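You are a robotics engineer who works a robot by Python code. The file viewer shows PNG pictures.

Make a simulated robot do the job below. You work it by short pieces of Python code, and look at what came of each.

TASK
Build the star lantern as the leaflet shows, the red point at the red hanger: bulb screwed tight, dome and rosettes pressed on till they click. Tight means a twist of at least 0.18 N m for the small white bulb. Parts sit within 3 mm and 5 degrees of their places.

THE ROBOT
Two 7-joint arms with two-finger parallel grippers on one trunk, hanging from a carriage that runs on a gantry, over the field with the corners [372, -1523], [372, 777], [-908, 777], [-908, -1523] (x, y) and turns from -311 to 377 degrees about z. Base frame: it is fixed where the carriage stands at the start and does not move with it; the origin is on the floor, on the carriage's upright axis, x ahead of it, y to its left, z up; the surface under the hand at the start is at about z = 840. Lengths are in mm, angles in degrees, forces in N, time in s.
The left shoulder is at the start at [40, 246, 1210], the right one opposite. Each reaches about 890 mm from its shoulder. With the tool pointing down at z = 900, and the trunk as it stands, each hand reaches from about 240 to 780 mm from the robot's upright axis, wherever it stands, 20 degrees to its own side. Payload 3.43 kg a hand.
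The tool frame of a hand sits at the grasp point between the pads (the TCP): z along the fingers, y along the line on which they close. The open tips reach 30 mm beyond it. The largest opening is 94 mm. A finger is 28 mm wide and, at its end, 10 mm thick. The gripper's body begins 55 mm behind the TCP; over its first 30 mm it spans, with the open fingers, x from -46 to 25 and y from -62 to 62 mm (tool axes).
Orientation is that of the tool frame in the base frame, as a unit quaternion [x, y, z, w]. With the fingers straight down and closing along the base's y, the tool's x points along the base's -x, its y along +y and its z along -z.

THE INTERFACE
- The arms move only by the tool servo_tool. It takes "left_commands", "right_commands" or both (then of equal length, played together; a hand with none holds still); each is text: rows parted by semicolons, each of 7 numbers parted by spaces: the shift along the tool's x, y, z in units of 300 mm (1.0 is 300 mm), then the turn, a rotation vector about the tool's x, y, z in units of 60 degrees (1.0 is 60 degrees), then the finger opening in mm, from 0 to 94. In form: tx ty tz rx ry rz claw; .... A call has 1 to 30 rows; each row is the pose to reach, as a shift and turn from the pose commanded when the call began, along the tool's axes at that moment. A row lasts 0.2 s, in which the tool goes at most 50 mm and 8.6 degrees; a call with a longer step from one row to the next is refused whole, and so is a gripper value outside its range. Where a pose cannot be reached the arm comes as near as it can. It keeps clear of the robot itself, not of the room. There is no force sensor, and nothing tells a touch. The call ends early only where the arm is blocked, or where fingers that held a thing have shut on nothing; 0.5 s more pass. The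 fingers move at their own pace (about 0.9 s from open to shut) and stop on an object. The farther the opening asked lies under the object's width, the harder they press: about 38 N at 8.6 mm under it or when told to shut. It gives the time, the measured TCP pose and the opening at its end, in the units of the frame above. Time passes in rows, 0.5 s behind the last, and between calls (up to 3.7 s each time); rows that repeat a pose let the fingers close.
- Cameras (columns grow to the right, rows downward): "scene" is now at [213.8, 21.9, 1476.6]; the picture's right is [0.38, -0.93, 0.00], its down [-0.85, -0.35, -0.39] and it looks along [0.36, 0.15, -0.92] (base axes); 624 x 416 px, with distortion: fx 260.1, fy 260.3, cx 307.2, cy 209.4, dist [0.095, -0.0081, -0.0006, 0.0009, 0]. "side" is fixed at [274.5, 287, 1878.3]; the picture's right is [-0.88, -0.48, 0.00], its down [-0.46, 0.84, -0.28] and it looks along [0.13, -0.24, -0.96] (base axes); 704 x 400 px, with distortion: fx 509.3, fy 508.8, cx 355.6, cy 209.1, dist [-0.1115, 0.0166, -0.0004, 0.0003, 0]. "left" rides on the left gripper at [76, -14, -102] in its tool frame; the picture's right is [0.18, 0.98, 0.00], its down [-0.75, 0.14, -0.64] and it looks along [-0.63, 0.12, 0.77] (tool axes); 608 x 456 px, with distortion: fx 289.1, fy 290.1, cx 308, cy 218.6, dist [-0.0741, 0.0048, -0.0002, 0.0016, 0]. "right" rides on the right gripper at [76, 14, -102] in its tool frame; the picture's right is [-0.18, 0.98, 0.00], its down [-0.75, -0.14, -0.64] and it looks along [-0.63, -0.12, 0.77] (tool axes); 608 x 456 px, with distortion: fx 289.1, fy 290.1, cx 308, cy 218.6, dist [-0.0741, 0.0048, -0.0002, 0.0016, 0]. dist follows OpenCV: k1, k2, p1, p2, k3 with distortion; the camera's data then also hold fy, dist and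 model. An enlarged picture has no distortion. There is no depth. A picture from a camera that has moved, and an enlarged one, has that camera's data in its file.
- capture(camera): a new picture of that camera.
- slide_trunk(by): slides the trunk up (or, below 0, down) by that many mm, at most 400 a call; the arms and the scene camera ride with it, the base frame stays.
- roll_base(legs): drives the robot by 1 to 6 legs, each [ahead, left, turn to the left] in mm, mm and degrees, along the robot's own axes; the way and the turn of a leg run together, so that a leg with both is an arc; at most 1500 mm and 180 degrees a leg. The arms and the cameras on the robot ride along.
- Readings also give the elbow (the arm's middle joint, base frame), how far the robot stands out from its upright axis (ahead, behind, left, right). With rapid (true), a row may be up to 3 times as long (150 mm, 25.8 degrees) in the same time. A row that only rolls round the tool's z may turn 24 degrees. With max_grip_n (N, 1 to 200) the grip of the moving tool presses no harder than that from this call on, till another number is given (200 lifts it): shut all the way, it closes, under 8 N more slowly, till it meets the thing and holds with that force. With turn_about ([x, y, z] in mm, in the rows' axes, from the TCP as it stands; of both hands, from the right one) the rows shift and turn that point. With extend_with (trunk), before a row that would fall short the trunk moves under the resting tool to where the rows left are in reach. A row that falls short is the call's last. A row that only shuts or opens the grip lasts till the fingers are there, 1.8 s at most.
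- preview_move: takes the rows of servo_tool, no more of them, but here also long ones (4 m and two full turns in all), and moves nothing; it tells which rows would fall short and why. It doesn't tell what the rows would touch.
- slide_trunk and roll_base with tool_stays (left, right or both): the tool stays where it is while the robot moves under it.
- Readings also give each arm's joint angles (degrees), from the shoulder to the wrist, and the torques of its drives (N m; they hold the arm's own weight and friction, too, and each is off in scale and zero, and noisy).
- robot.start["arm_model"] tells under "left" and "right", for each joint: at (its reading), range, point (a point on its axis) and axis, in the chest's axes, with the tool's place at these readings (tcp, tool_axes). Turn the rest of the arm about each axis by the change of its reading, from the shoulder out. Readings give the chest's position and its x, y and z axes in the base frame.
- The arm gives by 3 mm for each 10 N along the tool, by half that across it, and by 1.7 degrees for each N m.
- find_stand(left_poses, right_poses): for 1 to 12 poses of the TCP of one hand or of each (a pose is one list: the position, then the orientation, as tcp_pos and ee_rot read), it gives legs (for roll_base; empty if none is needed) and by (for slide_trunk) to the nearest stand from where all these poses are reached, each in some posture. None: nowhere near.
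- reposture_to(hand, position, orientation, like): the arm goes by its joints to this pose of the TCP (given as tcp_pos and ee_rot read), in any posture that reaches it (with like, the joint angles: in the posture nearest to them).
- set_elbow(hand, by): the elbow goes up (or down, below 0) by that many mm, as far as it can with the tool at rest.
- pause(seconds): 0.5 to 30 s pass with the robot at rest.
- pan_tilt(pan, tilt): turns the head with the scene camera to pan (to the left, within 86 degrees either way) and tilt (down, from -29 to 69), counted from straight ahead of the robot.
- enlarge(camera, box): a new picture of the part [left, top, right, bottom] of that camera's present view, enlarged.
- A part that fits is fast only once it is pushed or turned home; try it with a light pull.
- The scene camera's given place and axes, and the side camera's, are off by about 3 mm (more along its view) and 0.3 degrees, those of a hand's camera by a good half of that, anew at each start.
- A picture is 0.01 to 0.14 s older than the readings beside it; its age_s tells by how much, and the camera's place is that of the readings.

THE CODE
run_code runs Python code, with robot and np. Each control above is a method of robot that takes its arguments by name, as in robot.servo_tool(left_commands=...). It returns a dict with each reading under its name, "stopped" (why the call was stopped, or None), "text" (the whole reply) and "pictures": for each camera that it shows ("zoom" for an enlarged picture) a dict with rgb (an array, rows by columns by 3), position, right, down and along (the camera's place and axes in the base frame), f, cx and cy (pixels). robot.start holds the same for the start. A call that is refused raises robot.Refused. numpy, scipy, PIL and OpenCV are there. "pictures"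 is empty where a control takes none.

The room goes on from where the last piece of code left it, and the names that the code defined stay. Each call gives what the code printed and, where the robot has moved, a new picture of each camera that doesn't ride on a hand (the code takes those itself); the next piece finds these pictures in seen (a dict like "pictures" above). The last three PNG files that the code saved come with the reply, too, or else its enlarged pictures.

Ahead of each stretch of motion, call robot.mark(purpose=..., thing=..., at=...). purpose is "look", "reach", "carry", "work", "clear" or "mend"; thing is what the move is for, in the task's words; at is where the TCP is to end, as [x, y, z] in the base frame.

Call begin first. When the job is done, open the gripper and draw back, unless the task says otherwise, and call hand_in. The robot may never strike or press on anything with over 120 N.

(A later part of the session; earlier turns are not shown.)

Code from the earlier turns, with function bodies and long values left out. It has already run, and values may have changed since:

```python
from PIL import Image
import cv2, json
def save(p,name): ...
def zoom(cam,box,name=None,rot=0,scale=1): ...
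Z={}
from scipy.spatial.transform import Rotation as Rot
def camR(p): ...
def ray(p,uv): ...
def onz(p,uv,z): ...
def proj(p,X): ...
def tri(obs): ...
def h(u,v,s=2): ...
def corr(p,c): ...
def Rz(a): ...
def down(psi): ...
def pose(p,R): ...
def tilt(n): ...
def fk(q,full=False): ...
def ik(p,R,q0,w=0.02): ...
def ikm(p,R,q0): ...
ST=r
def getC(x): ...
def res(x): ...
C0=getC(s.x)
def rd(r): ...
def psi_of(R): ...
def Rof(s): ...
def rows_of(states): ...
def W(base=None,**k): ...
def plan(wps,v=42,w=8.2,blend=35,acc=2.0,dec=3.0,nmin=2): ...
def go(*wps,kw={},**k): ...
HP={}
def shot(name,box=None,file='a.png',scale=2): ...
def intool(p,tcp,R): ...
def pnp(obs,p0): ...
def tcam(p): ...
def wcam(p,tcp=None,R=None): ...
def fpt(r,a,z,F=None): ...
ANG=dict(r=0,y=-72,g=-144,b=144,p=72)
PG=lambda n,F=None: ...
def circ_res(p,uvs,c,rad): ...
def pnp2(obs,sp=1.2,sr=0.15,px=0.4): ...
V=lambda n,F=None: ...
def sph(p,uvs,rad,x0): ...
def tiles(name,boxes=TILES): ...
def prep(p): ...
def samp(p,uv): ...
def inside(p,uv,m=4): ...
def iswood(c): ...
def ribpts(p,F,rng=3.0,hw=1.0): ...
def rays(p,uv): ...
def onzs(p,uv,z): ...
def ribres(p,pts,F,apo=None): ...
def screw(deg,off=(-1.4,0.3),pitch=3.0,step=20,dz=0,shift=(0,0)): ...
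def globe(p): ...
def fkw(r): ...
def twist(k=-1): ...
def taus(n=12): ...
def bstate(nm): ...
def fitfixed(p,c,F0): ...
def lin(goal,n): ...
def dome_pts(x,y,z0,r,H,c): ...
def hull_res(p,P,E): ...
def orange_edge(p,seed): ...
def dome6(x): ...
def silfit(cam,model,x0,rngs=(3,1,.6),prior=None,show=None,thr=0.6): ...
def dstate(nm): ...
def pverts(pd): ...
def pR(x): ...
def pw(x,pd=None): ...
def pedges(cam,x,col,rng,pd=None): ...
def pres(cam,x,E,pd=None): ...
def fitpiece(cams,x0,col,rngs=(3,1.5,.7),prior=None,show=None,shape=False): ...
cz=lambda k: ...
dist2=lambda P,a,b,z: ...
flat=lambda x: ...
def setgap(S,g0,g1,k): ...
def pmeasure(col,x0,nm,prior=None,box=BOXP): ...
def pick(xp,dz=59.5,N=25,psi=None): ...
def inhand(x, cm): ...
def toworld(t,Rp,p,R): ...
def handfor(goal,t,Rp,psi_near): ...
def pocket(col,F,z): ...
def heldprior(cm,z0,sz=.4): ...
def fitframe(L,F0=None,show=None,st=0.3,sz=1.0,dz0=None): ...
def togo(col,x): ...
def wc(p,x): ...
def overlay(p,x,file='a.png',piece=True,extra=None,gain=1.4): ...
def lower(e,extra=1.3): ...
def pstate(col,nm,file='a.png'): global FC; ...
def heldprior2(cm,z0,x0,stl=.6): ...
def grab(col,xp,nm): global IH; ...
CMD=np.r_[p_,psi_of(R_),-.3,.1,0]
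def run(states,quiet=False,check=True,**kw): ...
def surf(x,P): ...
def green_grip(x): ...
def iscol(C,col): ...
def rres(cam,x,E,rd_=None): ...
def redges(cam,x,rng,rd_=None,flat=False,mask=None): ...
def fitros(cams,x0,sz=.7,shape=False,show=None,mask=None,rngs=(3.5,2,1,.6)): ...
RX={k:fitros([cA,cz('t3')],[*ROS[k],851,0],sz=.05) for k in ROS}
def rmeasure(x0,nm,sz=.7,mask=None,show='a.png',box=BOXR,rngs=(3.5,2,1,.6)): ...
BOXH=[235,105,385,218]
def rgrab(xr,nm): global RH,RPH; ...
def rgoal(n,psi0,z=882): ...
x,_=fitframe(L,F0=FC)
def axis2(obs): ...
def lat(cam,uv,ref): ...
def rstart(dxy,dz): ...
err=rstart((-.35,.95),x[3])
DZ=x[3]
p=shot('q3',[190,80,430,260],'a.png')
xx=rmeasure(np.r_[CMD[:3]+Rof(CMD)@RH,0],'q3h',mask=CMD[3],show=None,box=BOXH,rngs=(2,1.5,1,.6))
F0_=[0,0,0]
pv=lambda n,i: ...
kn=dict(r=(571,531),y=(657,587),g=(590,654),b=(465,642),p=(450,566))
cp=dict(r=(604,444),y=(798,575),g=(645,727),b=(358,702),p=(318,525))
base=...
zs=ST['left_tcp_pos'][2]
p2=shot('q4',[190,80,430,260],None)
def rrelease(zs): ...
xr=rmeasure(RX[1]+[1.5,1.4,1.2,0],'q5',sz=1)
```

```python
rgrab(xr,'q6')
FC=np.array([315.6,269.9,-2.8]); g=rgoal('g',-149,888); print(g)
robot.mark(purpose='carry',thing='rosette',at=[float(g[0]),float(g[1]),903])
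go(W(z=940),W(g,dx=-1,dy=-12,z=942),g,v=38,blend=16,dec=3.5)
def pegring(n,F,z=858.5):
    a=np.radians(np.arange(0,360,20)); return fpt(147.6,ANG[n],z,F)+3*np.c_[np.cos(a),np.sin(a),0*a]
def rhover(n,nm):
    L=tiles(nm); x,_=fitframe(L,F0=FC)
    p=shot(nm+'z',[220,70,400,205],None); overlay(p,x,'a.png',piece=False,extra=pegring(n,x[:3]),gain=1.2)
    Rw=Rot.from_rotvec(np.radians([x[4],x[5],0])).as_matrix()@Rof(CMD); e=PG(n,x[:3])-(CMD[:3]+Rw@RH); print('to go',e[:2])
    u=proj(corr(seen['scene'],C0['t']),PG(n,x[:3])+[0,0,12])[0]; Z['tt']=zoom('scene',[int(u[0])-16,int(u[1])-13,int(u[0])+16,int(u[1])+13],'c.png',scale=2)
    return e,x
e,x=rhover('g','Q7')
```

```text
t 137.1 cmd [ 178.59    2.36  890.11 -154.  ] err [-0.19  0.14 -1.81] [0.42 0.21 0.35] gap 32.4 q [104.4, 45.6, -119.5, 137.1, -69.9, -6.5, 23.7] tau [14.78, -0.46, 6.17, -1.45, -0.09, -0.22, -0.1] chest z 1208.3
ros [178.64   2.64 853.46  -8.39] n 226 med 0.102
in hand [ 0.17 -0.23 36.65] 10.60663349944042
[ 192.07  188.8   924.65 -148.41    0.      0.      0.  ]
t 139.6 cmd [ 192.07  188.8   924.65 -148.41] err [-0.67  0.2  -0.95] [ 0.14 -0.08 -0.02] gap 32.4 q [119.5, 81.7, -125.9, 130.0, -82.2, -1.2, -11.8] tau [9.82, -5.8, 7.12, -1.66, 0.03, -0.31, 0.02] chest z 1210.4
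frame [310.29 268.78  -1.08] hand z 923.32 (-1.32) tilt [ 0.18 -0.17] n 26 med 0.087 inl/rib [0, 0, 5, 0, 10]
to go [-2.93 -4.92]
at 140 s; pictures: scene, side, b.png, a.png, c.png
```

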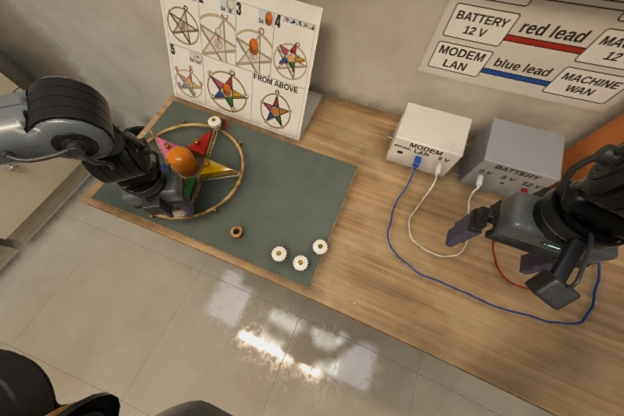

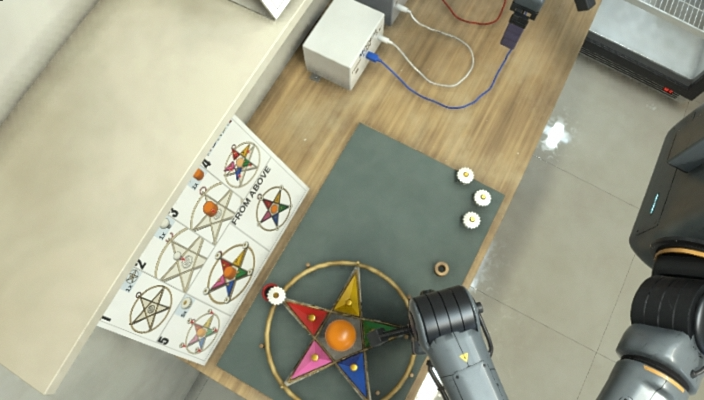

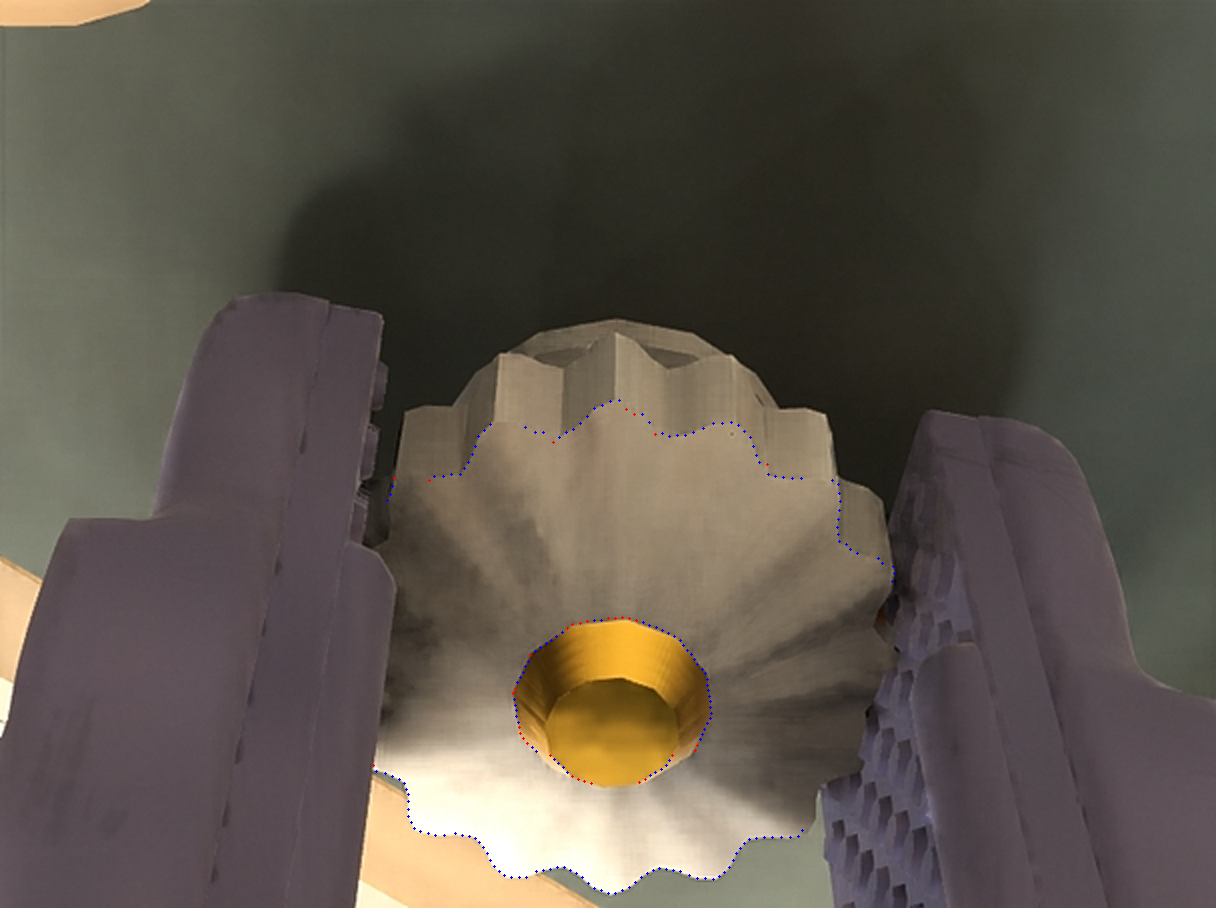

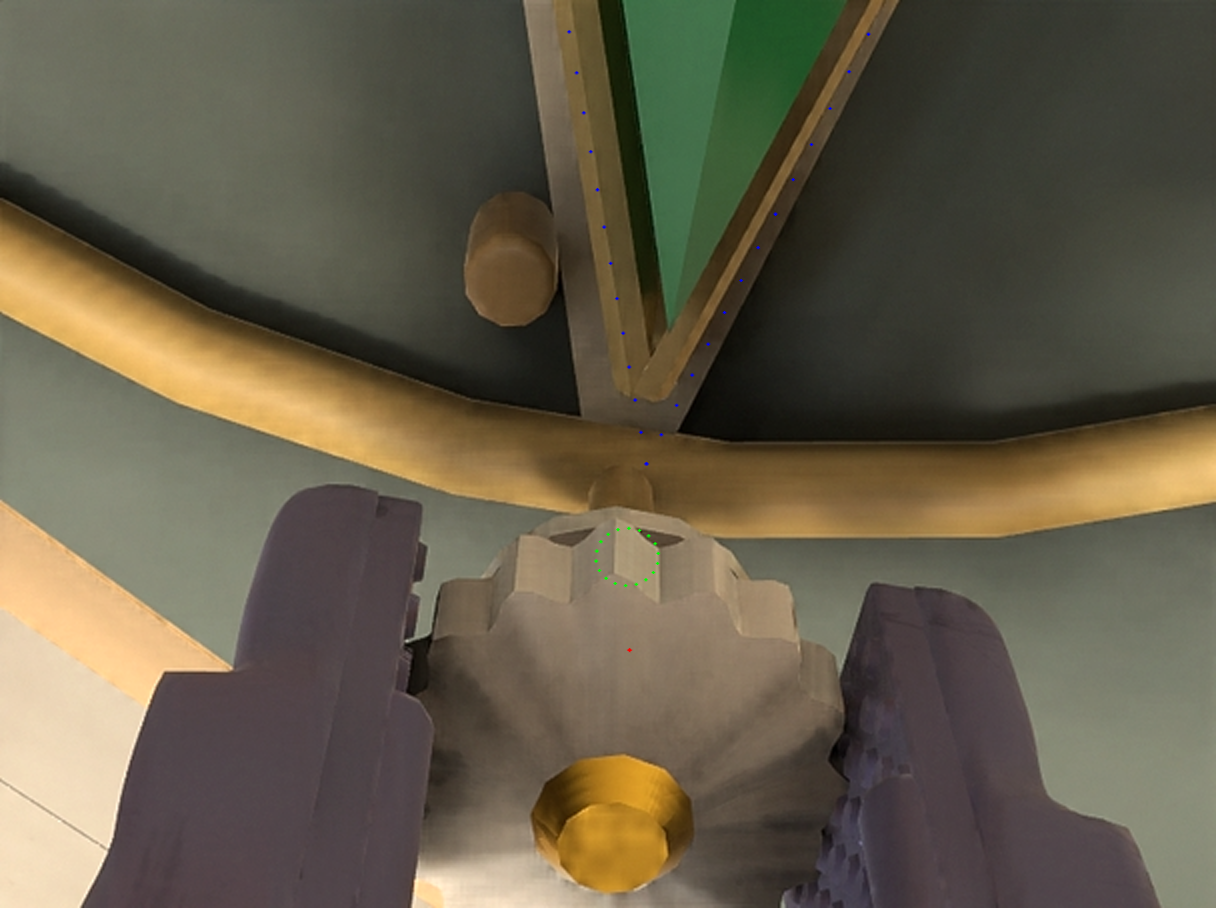

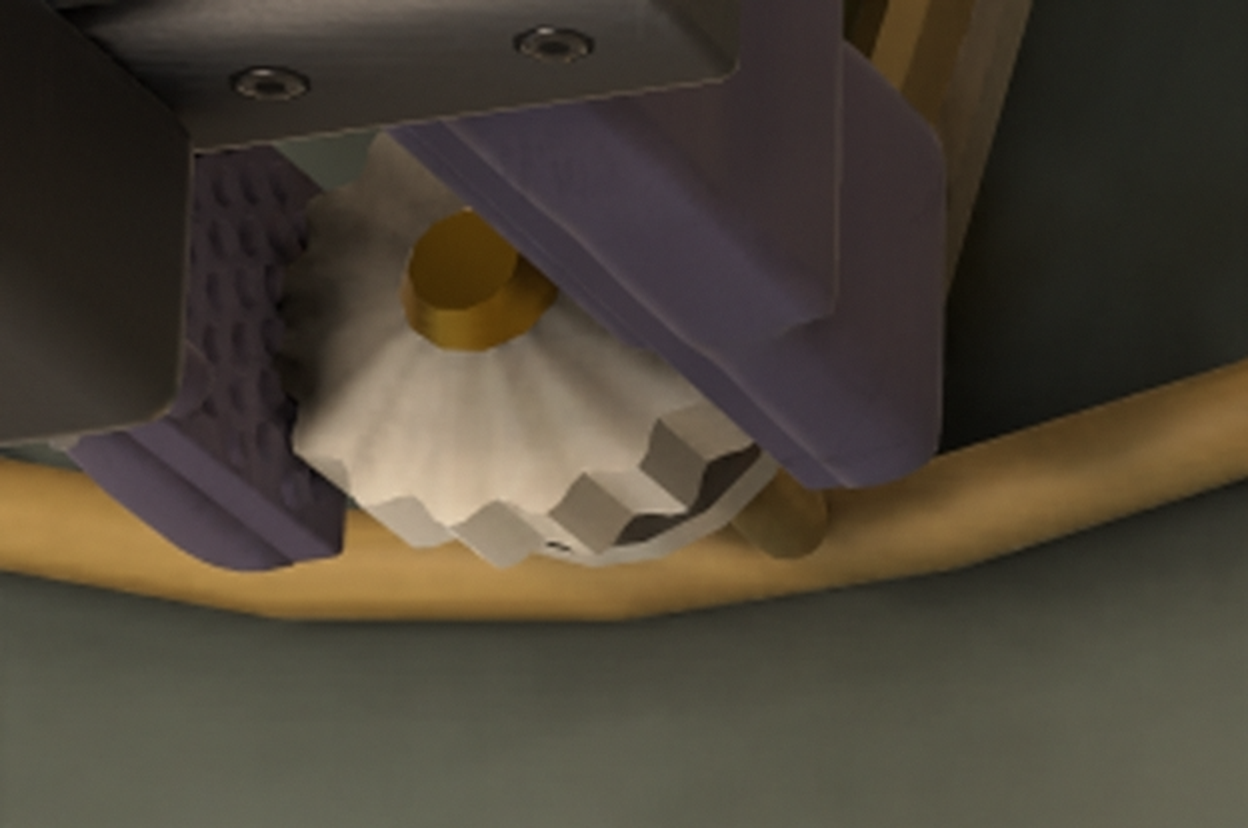

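```python
def readx():
    p_,R_=rd(ST); e0=np.degrees(Rot.from_matrix(R_@Rof(CMD).T).as_rotvec()); return np.r_[FC,(p_[2]-CMD[2]-.3-1.3)/2,e0[:2]*.7]
def pegoff(p,hpeg,hfoot,hcap,speg=None,scap=None,tip=None,n=None):
    x=readx(); c=wc(p,x); Rw=Rot.from_rotvec(np.radians([x[4],x[5],0])).as_matrix()@Rof(CMD); ref=CMD[:3]+Rw@RH
    u=(c['position']-ref)[:2]; u/=np.linalg.norm(u); nh=np.array([u[1],-u[0]])
    lh=np.mean([lat(c,q,ref) for q in hpeg]); print('hand lat',np.round([lat(c,q,ref) for q in hpeg],2),'cap',round(lat(c,hcap,ref),2))
    al=(onz(c,h(*hfoot),858.3)-ref)[:2]@u-2.85; out=[lh*nh+al*u]; print('by foot',out[0])
    if speg:
        T=cz('tt'); v=(ref-T['position'])[:2]; v/=np.linalg.norm(v); ns=np.array([-v[1],v[0]]); ls=[lat(T,q[:2],ref)+q[2] for q in speg]; print('scene lat',np.round(ls,2),'cap',round(lat(T,scap,ref),2))
        out.append(np.linalg.solve([nh,ns],[lh,np.mean(ls)-lat(T,scap,ref)])); print('by crossing',out[-1],'angle',np.degrees(np.arccos(abs(nh@ns))).round())
    if tip:
        a=np.radians(ANG[n]+FC[2]); out.append((onz(c,h(*tip),864)-ref)[:2]+12*np.array([np.cos(a),np.sin(a)])); print('by rib tip',out[-1])
    return out,x
out,x=pegoff(HP['Q7z'],[(589,505),(653,505)],(621,465),(612,847),[(731,524,-3),(765,552,-3),(826,500,3)],(463,260),(637,393),'g')
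```

```text
hand lat [-1.95  4.05] cap -0.09
by foot [ 1.26 -0.25]
scene lat [0.24 0.14 0.15] cap 1.64
by crossing [ 1.52 -0.02] angle 30.0
by rib tip [0.98 0.35]
at 140 s; pictures: none, as the robot has not moved
```

```python
def rpress(dxy,dz,nm):
    global zs
    err=rstart(dxy,dz); assert err<3.3
    robot.mark(purpose='work',thing='rosette',at=[float(CMD[0]),float(CMD[1]),903])
    run(lin(W(z=866.3+RH[2]-dz-8),4))
    a=shot(nm+'a',[190,60,430,240],None); zs=ST['left_tcp_pos'][2]; print('foot z',zs-RH[2]); assert abs(zs-RH[2]-866.6)<2.2
    run([W(z=z) for z in (zs-2,zs+2.5,zs+5)])
    b=shot(nm+'b',[190,60,430,240],None)
    ga,gb=[cv2.cvtColor(q['rgb'],cv2.COLOR_RGB2GRAY).astype(float) for q in (a,b)]; gb*=ga.mean()/gb.mean()
    Image.fromarray(np.hstack([a['rgb'],b['rgb'],np.clip(np.dstack([ga,gb,gb])*1.3,0,255).astype(np.uint8)])).save('a.png')
rpress((1.25,-.1),x[3],'q8')
```

```text
t 141.0 cmd [ 193.32  188.7   907.92 -148.41] err [-0.32 -0.5  -0.52] [ 0.14 -0.08 -0.02] gap 32.4 q [116.8, 80.9, -127.0, 128.9, -79.3, -3.5, -12.4] tau [9.89, -4.57, 7.12, -1.65, 0.03, -0.16, -0.03] chest z 1210.4
held up by 0.8
t 142.0 cmd [ 193.32  188.7   896.22 -148.41] err [ 0.68 -0.4   7.58] [ 0.08  0.14 -0.02] gap 32.4 q [116.0, 80.5, -126.9, 128.4, -78.8, -3.6, -12.6] tau [4.01, -3.18, 2.83, -4.57, 0.78, -1.64, -0.15] chest z 1210.7
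foot z 867.1518222147686
t 142.9 cmd [ 193.32  188.7   908.8  -148.41] err [ 0.98 -0.6  -0.9 ] [0.08 0.14 0.09] gap 32.4 q [116.3, 80.8, -126.2, 128.6, -79.6, -3.0, -12.5] tau [10.89, -4.53, 7.72, -1.85, -0.02, -0.13, -0.1] chest z 1210.1
at 143 s; pictures: scene, side, a.png
```

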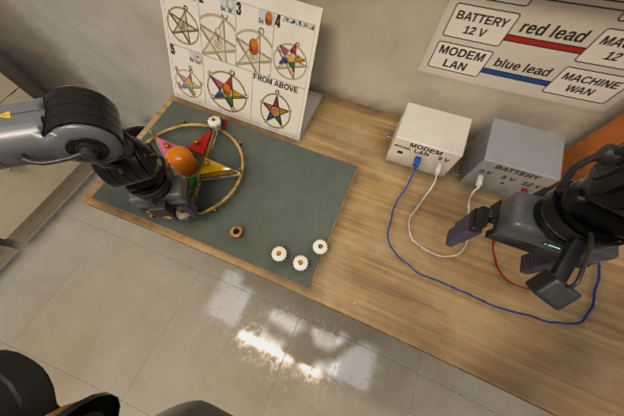

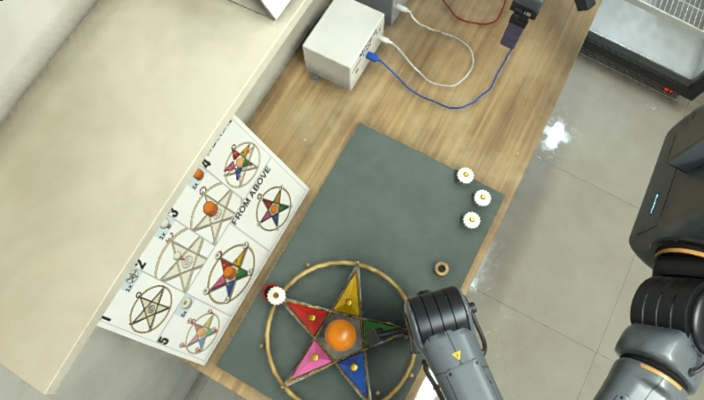

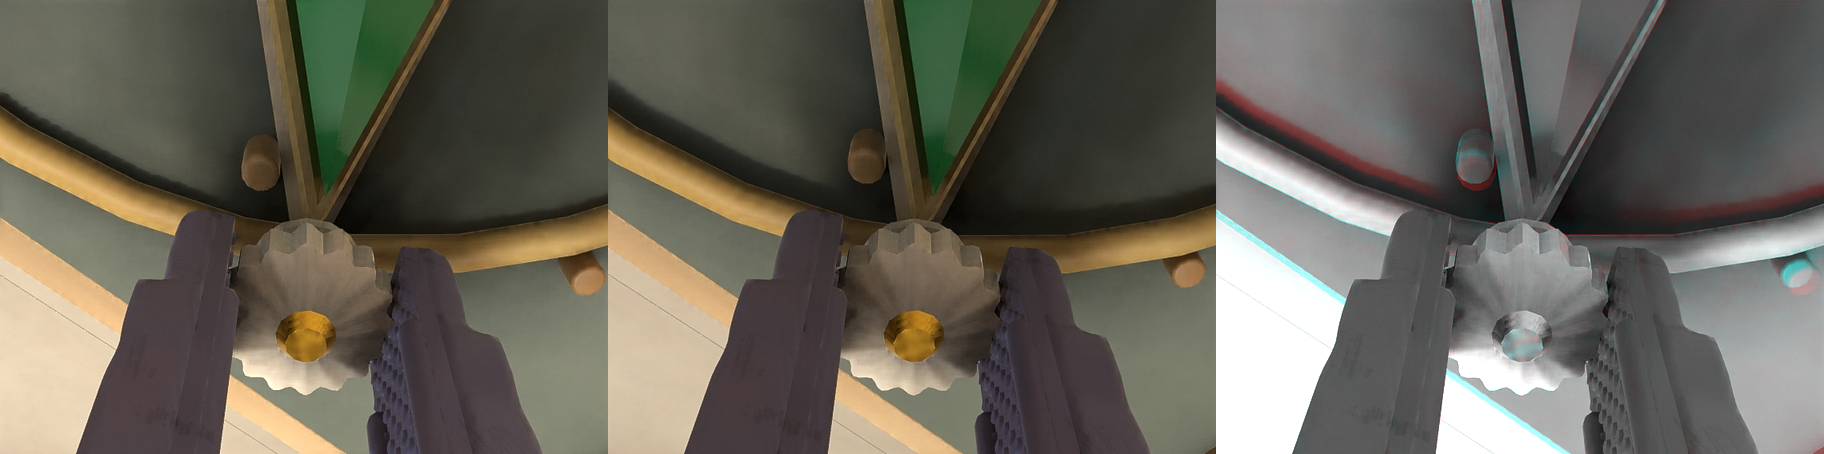

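```python
rrelease(zs)
robot.mark(purpose='reach',thing='rosette',at=[190.2,-63.3,888])
go(W(z=950),W(p=[191,-45,944],psi=-125),W(p=[191,-61.5,916],psi=-123.7),v=40,blend=16,dec=3.5)
xr=rmeasure(RX[2]+[.8,1.6,1.5,0],'q9',sz=1,box=[235,85,385,198])
Z['dF']=zoom('side',[255,255,425,400]); print(fitfixed(Z['dF'],C0['d'],[315,269.5,-2.7]))
```

```text
t 146.6 cmd [ 191.   -61.5  916.  -123.7] err [ 1.9  1.5 -1.7] [-0.09 -0.31  0.01] gap 48.4 q [108.9, 32.6, -117.4, 134.3, -67.0, -0.4, 63.9] tau [15.33, 0.4, 6.33, -2.56, 0.03, -0.28, -0.01] chest z 1209.7
ros [190.56 -62.5  853.34   0.04] n 328 med 0.043
(array([314.73, 269.45,  -2.49]), 235, np.float64(0.2))
at 147 s; pictures: scene, side, a.png
```

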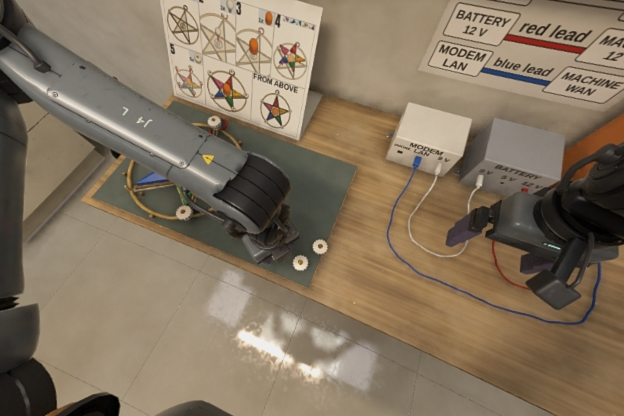

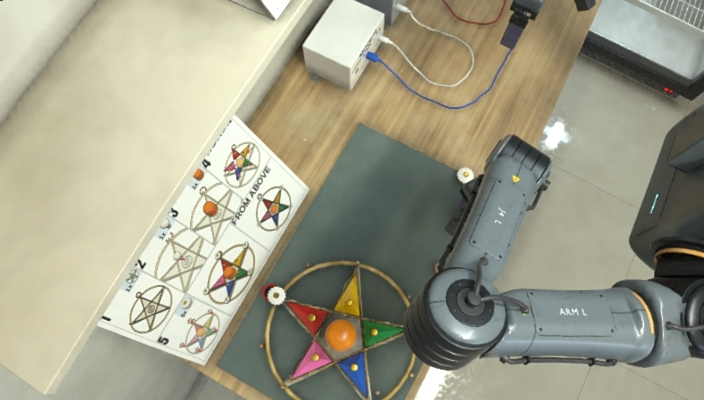

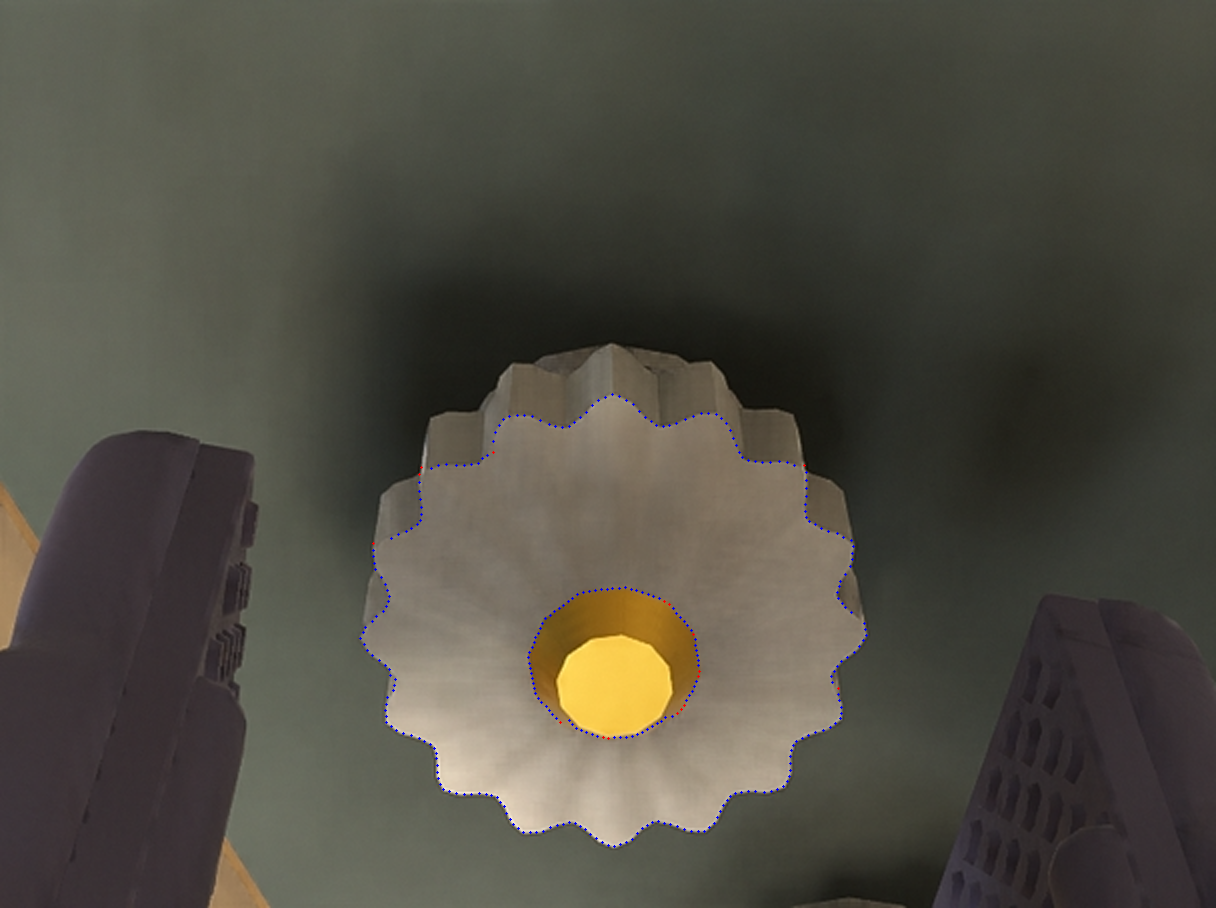

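```python
rgrab(xr,'q10')
FC=np.array([316.2,269.9,-2.6]); g=rgoal('p',-106,889); print(g)
robot.mark(purpose='carry',thing='rosette',at=[float(g[0]),float(g[1]),903])
go(W(z=940),W(p=[297,205,990],psi=-113),W(p=[338,325,988],psi=-107),W(g,dx=-2,dy=-6,z=955),g,v=40,blend=16,dec=3.5)
def rhover(n,nm):
    p=shot(nm,[220,70,400,205],'a.png')
    sc=robot.capture(camera='scene')['pictures']['scene']
    u=proj(corr(sc,C0['t']),PG(n,FC)+[0,0,18])[0]; Z['tt']=zoom('scene',[int(u[0])-16,int(u[1])-13,int(u[0])+16,int(u[1])+13],'c.png',scale=2)
    return p
p=rhover('p','q11')
```

```text
t 148.8 cmd [ 190.56  -62.5   890.34 -123.7 ] err [ 0.24 -0.4  -1.64] [-0.09 -0.31  0.01] gap 32.5 q [105.2, 31.5, -119.2, 132.6, -65.8, -4.5, 62.8] tau [16.02, 0.62, 6.03, -1.81, -0.14, -0.19, -0.07] chest z 1209.7
ros [190.92 -61.6  854.25  -0.04] n 223 med 0.059
in hand [ 0.94 -0.21 36.09] 11.163363122361332
[ 368.11  407.1   925.09 -103.76    0.      0.      0.  ]
t 152.8 cmd [ 368.11  407.1   925.09 -103.76] err [ 0.99  0.9  -1.19] [0.   0.   0.28] gap 32.5 q [109.9, 58.1, -134.0, 59.4, -71.6, 22.4, -12.9] tau [18.63, -4.63, 6.66, -5.69, -0.13, -0.32, -0.05] chest z 1209.2
at 153 s; pictures: scene, side, b.png, a.png, c.png
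```

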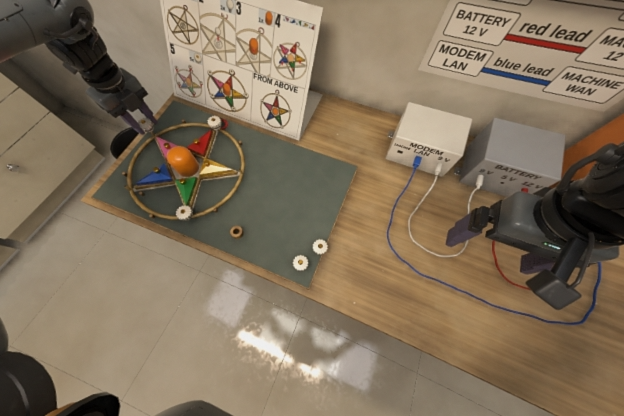

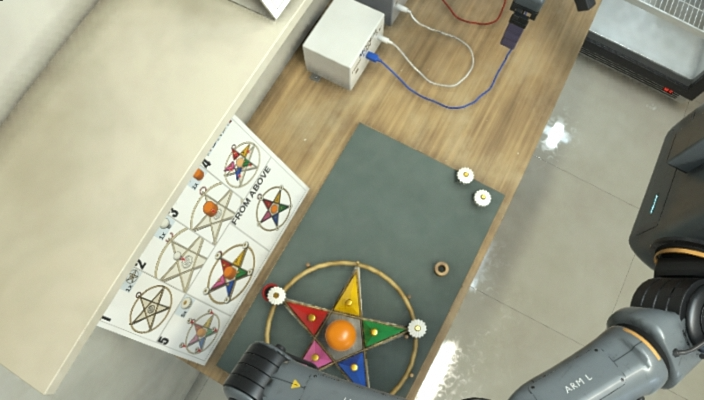

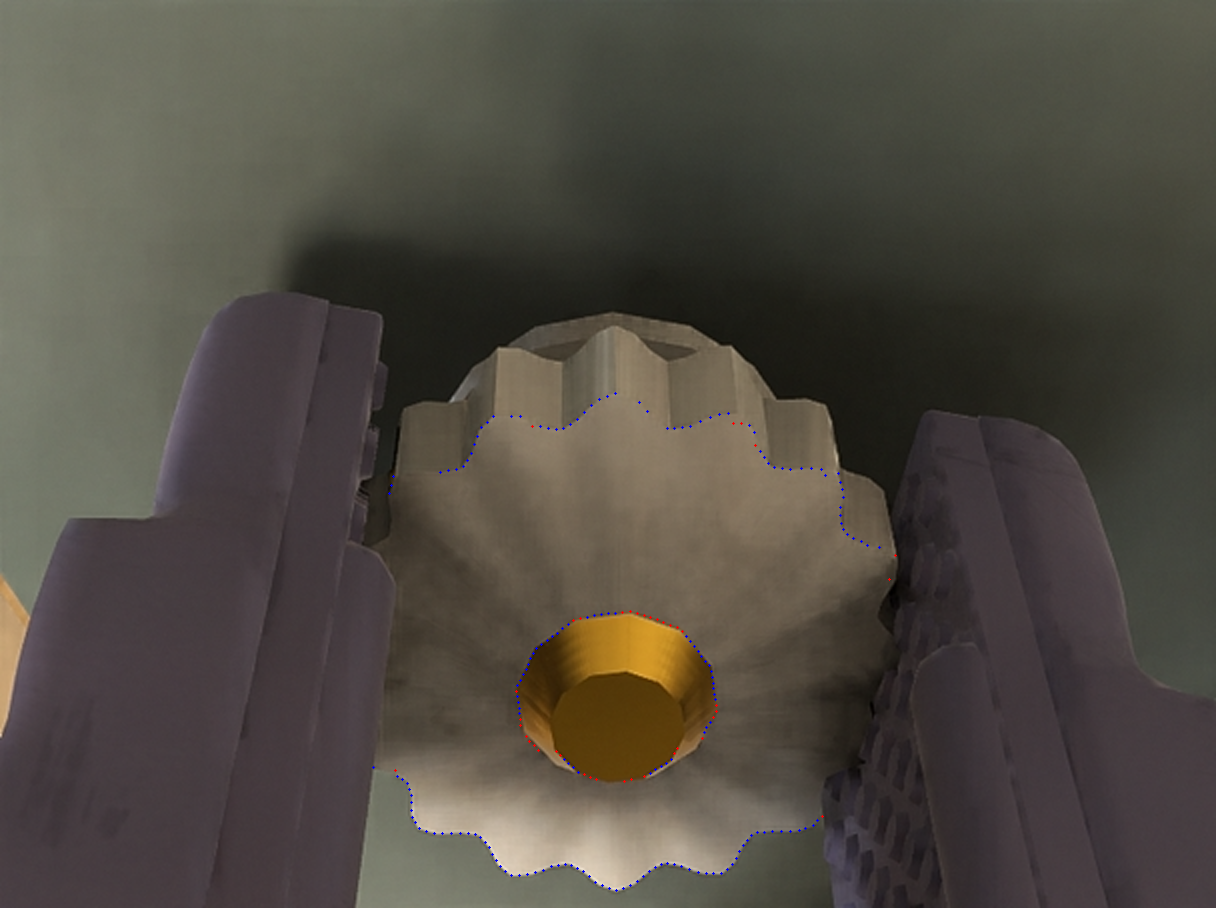

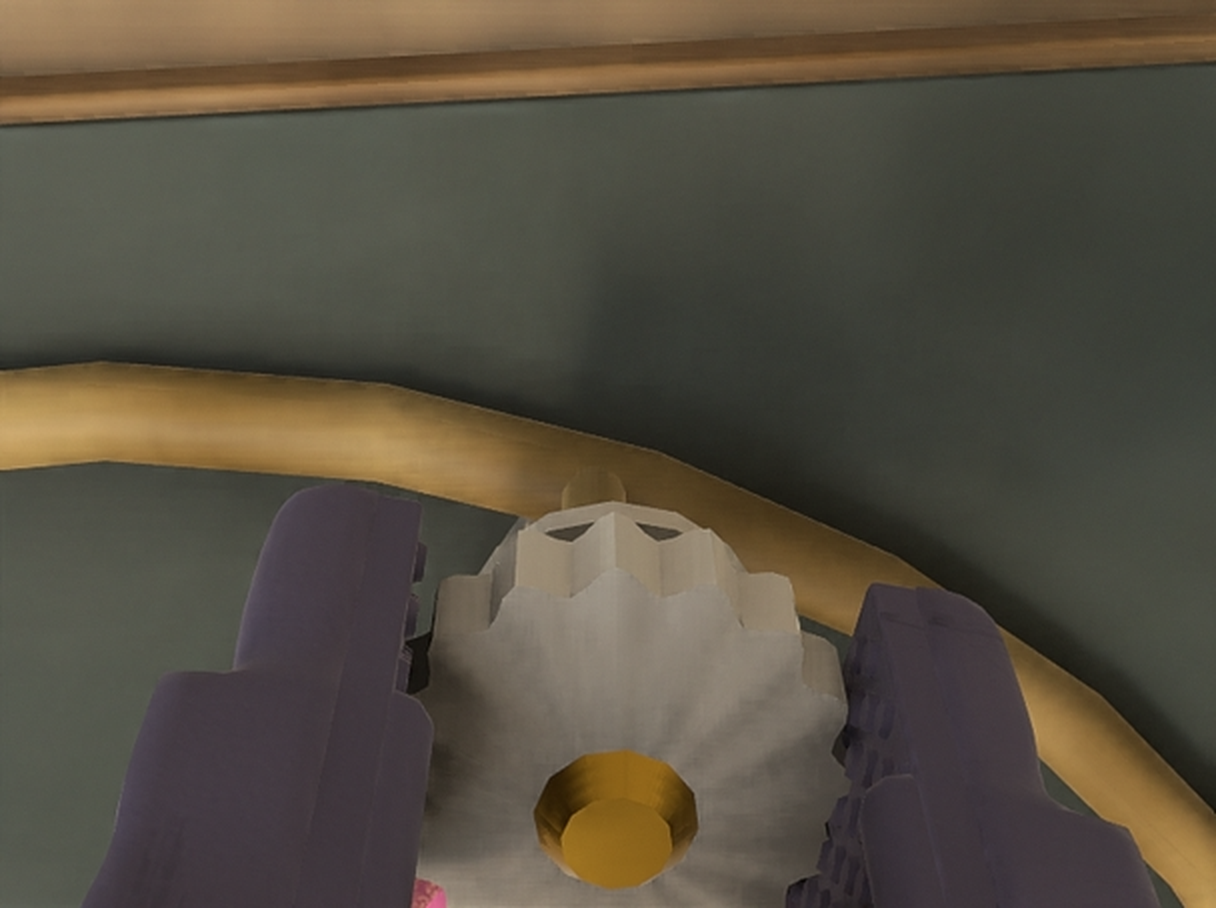

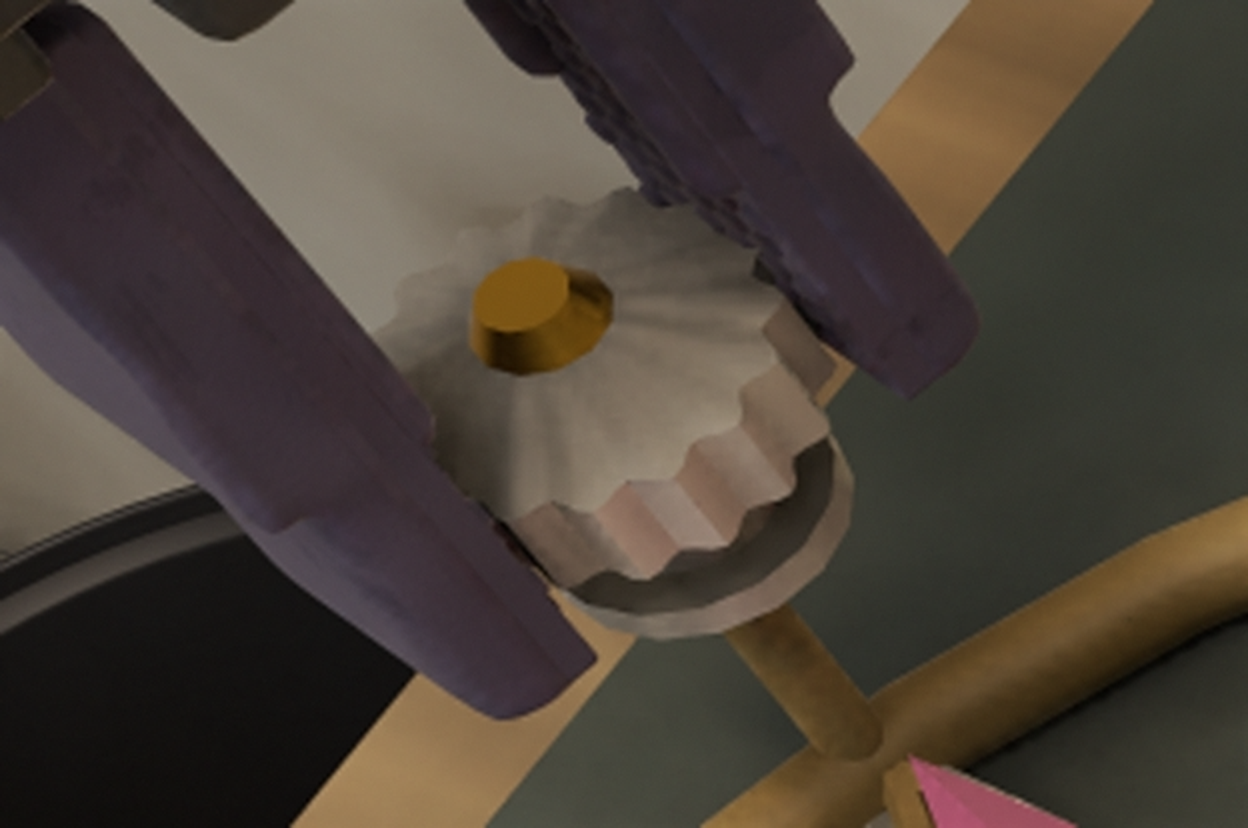

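```python
def pegtri(p,x,hfoot,hcap,sfoot,scap):
    c=wc(p,x); T=cz('tt'); cap,er=tri([(c,h(*hcap)),(T,h(*scap))]); cs=[]
    for q in (c,T):
        u=np.r_[(q['position']-cap)[:2],0]; u/=np.linalg.norm(u); q=dict(q); q['position']=q['position']-2.9*u; cs.append(q)
    ft,er2=tri([(cs[0],h(*hfoot)),(cs[1],h(*sfoot))]); print('cap',cap,er,'foot',ft,er2,'offset',ft-cap)
out,x=pegoff(p,[(562,500),(626,492)],(594,467),(617,843),[(727,635,-3),(815,745,-3),(790,605,3),(872,712,3)],(521,294))
pegtri(p,x,(594,467),(617,843),(866,753),(521,294))
```

```text
hand lat [-4.62  1.38] cap 0.07
by foot [-1.63 -0.29]
scene lat [1.82 1.99 2.01 2.33] cap 0.11
by crossing [-1.58  1.15] angle 24.0
cap [367.88 407.13 913.97] [0.3, 0.3] foot [366.19 407.79 858.17] [0.35, 0.35] offset [ -1.69   0.66 -55.8 ]
at 153 s; pictures: none, as the robot has not moved
```

```python
rpress((-1.7,.4),x[3]-.3,'q12')
```

```text
t 154.1 cmd [ 366.41  407.5   907.78 -103.76] err [ 0.49 -0.5  -1.08] [0.   0.   0.28] gap 32.5 q [107.7, 58.4, -133.5, 59.4, -69.7, 22.1, -12.3] tau [19.34, -3.71, 6.01, -5.5, 0.0, -0.28, -0.01] chest z 1209.1
held up by 0.6
t 155.4 cmd [ 366.41  407.5   896.08 -103.76] err [ 0.69 -0.7   7.82] [-0.09 -0.07  0.28] gap 32.5 q [105.3, 59.0, -129.8, 58.8, -70.7, 20.3, -13.3] tau [10.89, -2.21, 3.11, -4.68, 1.3, -0.94, -0.02] chest z 1211.1
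foot z 867.8148299999749
t 156.4 cmd [ 366.41  407.5   908.9  -103.76] err [-0.71 -0.7  -0.5 ] [ 0.3  -0.2   0.21] gap 32.5 q [106.1, 59.2, -129.7, 59.2, -71.4, 19.8, -13.3] tau [19.63, -4.24, 6.67, -5.65, -0.33, -0.11, -0.1] chest z 1210.7
at 156 s; pictures: scene, side, a.png
```

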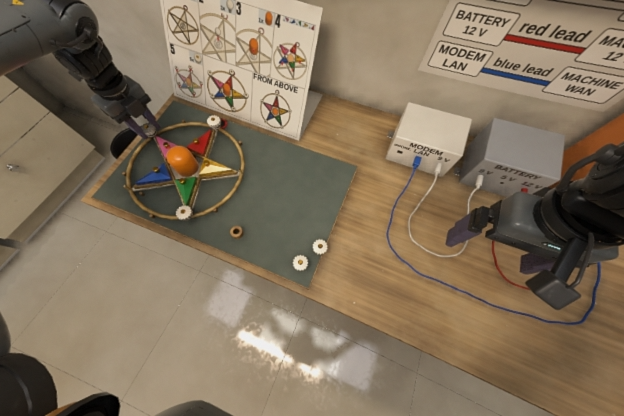

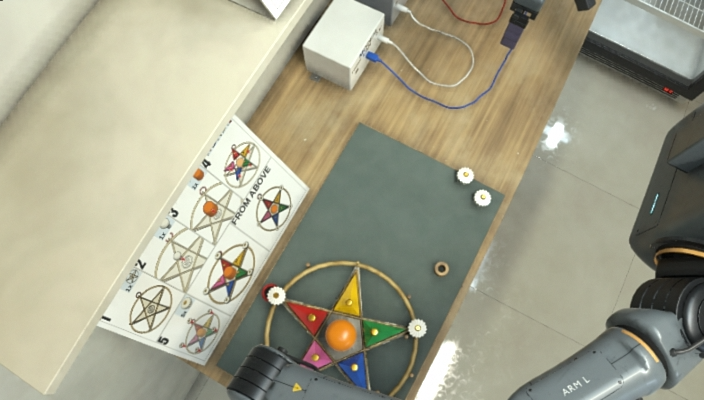

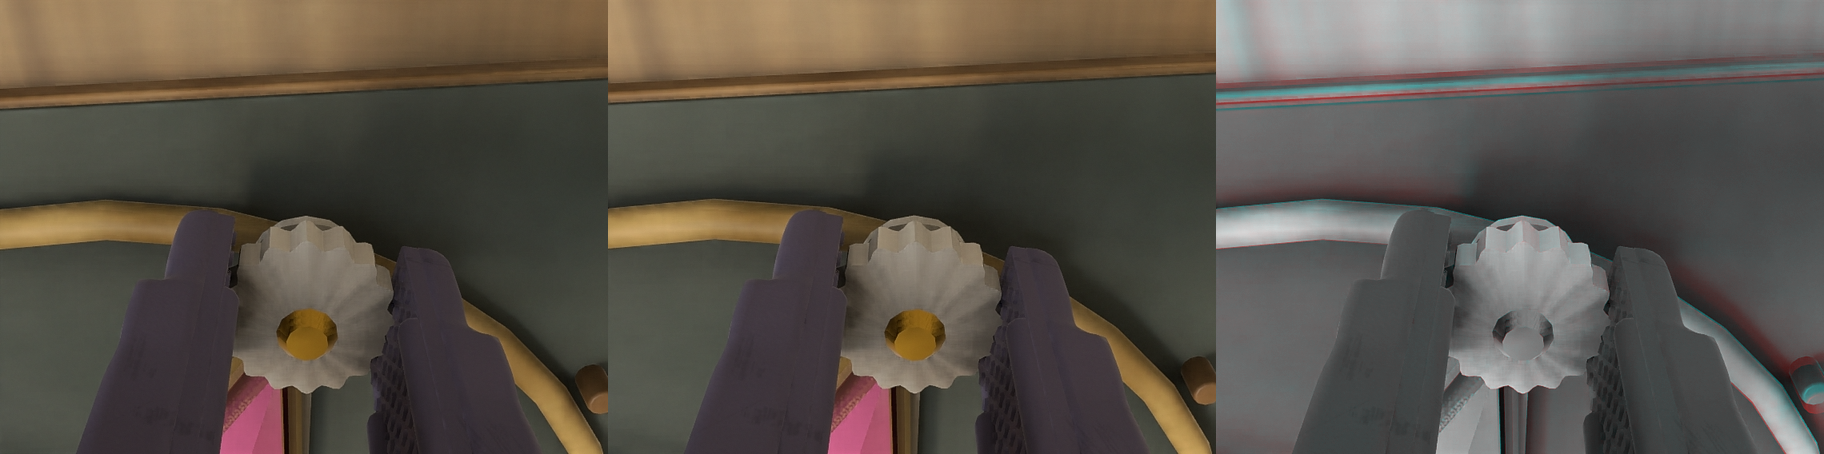

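```python
rrelease(zs)
robot.mark(purpose='reach',thing='rosette',at=[190.2,-118,888])
go(W(z=955),W(p=[343,338,985],psi=-101),W(p=[300,210,982],psi=-95),W(p=[196,-100,944],psi=-80),W(p=[190.3,-116.5,916],psi=-78.7),v=42,blend=16,dec=3.5)
xr=rmeasure(RX[4]+[0,1.4,1.8,0],'q13',sz=1,box=[235,85,385,198])
Z['dF']=zoom('side',[255,255,425,400]); print(fitfixed(Z['dF'],C0['d'],[315,269.5,-2.7]))
```

```text
t 161.4 cmd [ 190.3 -116.5  916.   -78.7] err [ 0.7 -0.4 -1. ] [ 0.25 -0.06  0.06] gap 48.6 q [106.4, 22.5, -112.7, 129.8, -68.3, 1.6, 115.5] tau [16.58, 1.23, 6.63, -2.63, -0.01, -0.24, -0.03] chest z 1208.4
ros [ 190.64 -117.1   852.31   -0.02] n 327 med 0.046
(array([314.6 , 269.96,  -2.41]), 217, np.float64(0.18))
at 161 s; pictures: scene, side, a.png
```

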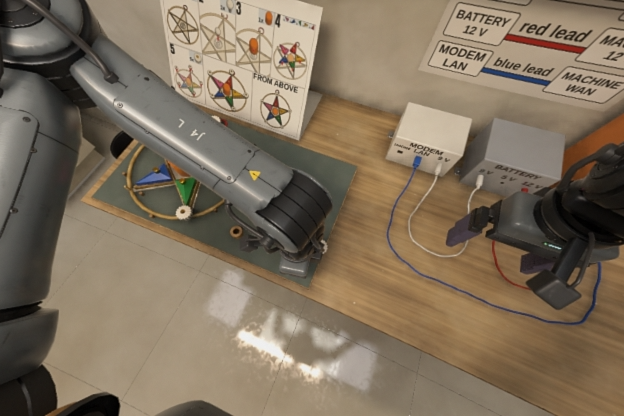

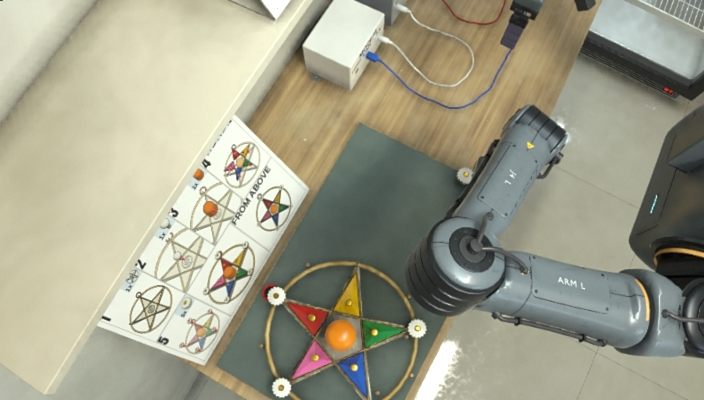

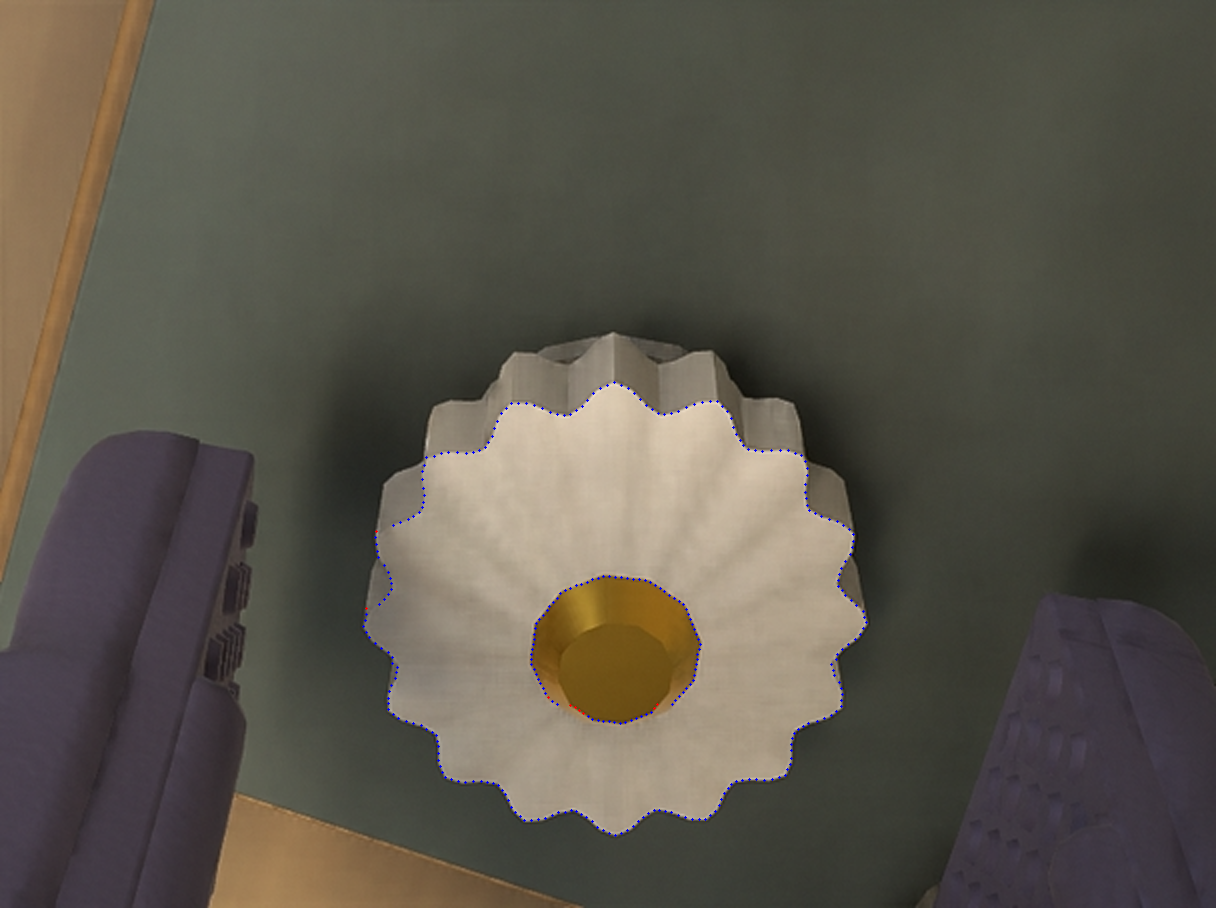

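```python
rgrab(xr,'q14')
FC=np.array([314.8,270.6,-2.45]); g=rgoal('y',-79,889); print(g)
robot.mark(purpose='carry',thing='rosette',at=[float(g[0]),float(g[1]),903])
go(W(z=942),W(g,dx=-7,dy=-11,z=944),g,v=40,blend=16,dec=3.5)
p=rhover('y','q15')
```

```text
t 163.7 cmd [ 190.64 -117.1   889.31  -78.7 ] err [ 0.86  0.6  -2.31] [0.16 0.02 0.06] gap 32.6 q [102.7, 21.6, -115.0, 127.6, -67.0, -2.5, 113.8] tau [16.8, 1.39, 6.81, -2.51, -0.04, -0.22, -0.09] chest z 1208.4
ros [ 190.33 -116.76  854.38    0.18] n 231 med 0.061
in hand [ 0.4  -0.24 34.93] 11.384011088965593
Traceback (most recent call last):
  File "code84", line 2, in <module>
    rgrab(xr,'q14')
    ~~~~~^^^^^^^^^^
  File "code70", line 9, in rgrab
    assert np.abs(x2-xr)[:3].max()<2
           ^^^^^^^^^^^^^^^^^^^^^^^^^
AssertionError
at 164 s; pictures: scene, side, b.png
```

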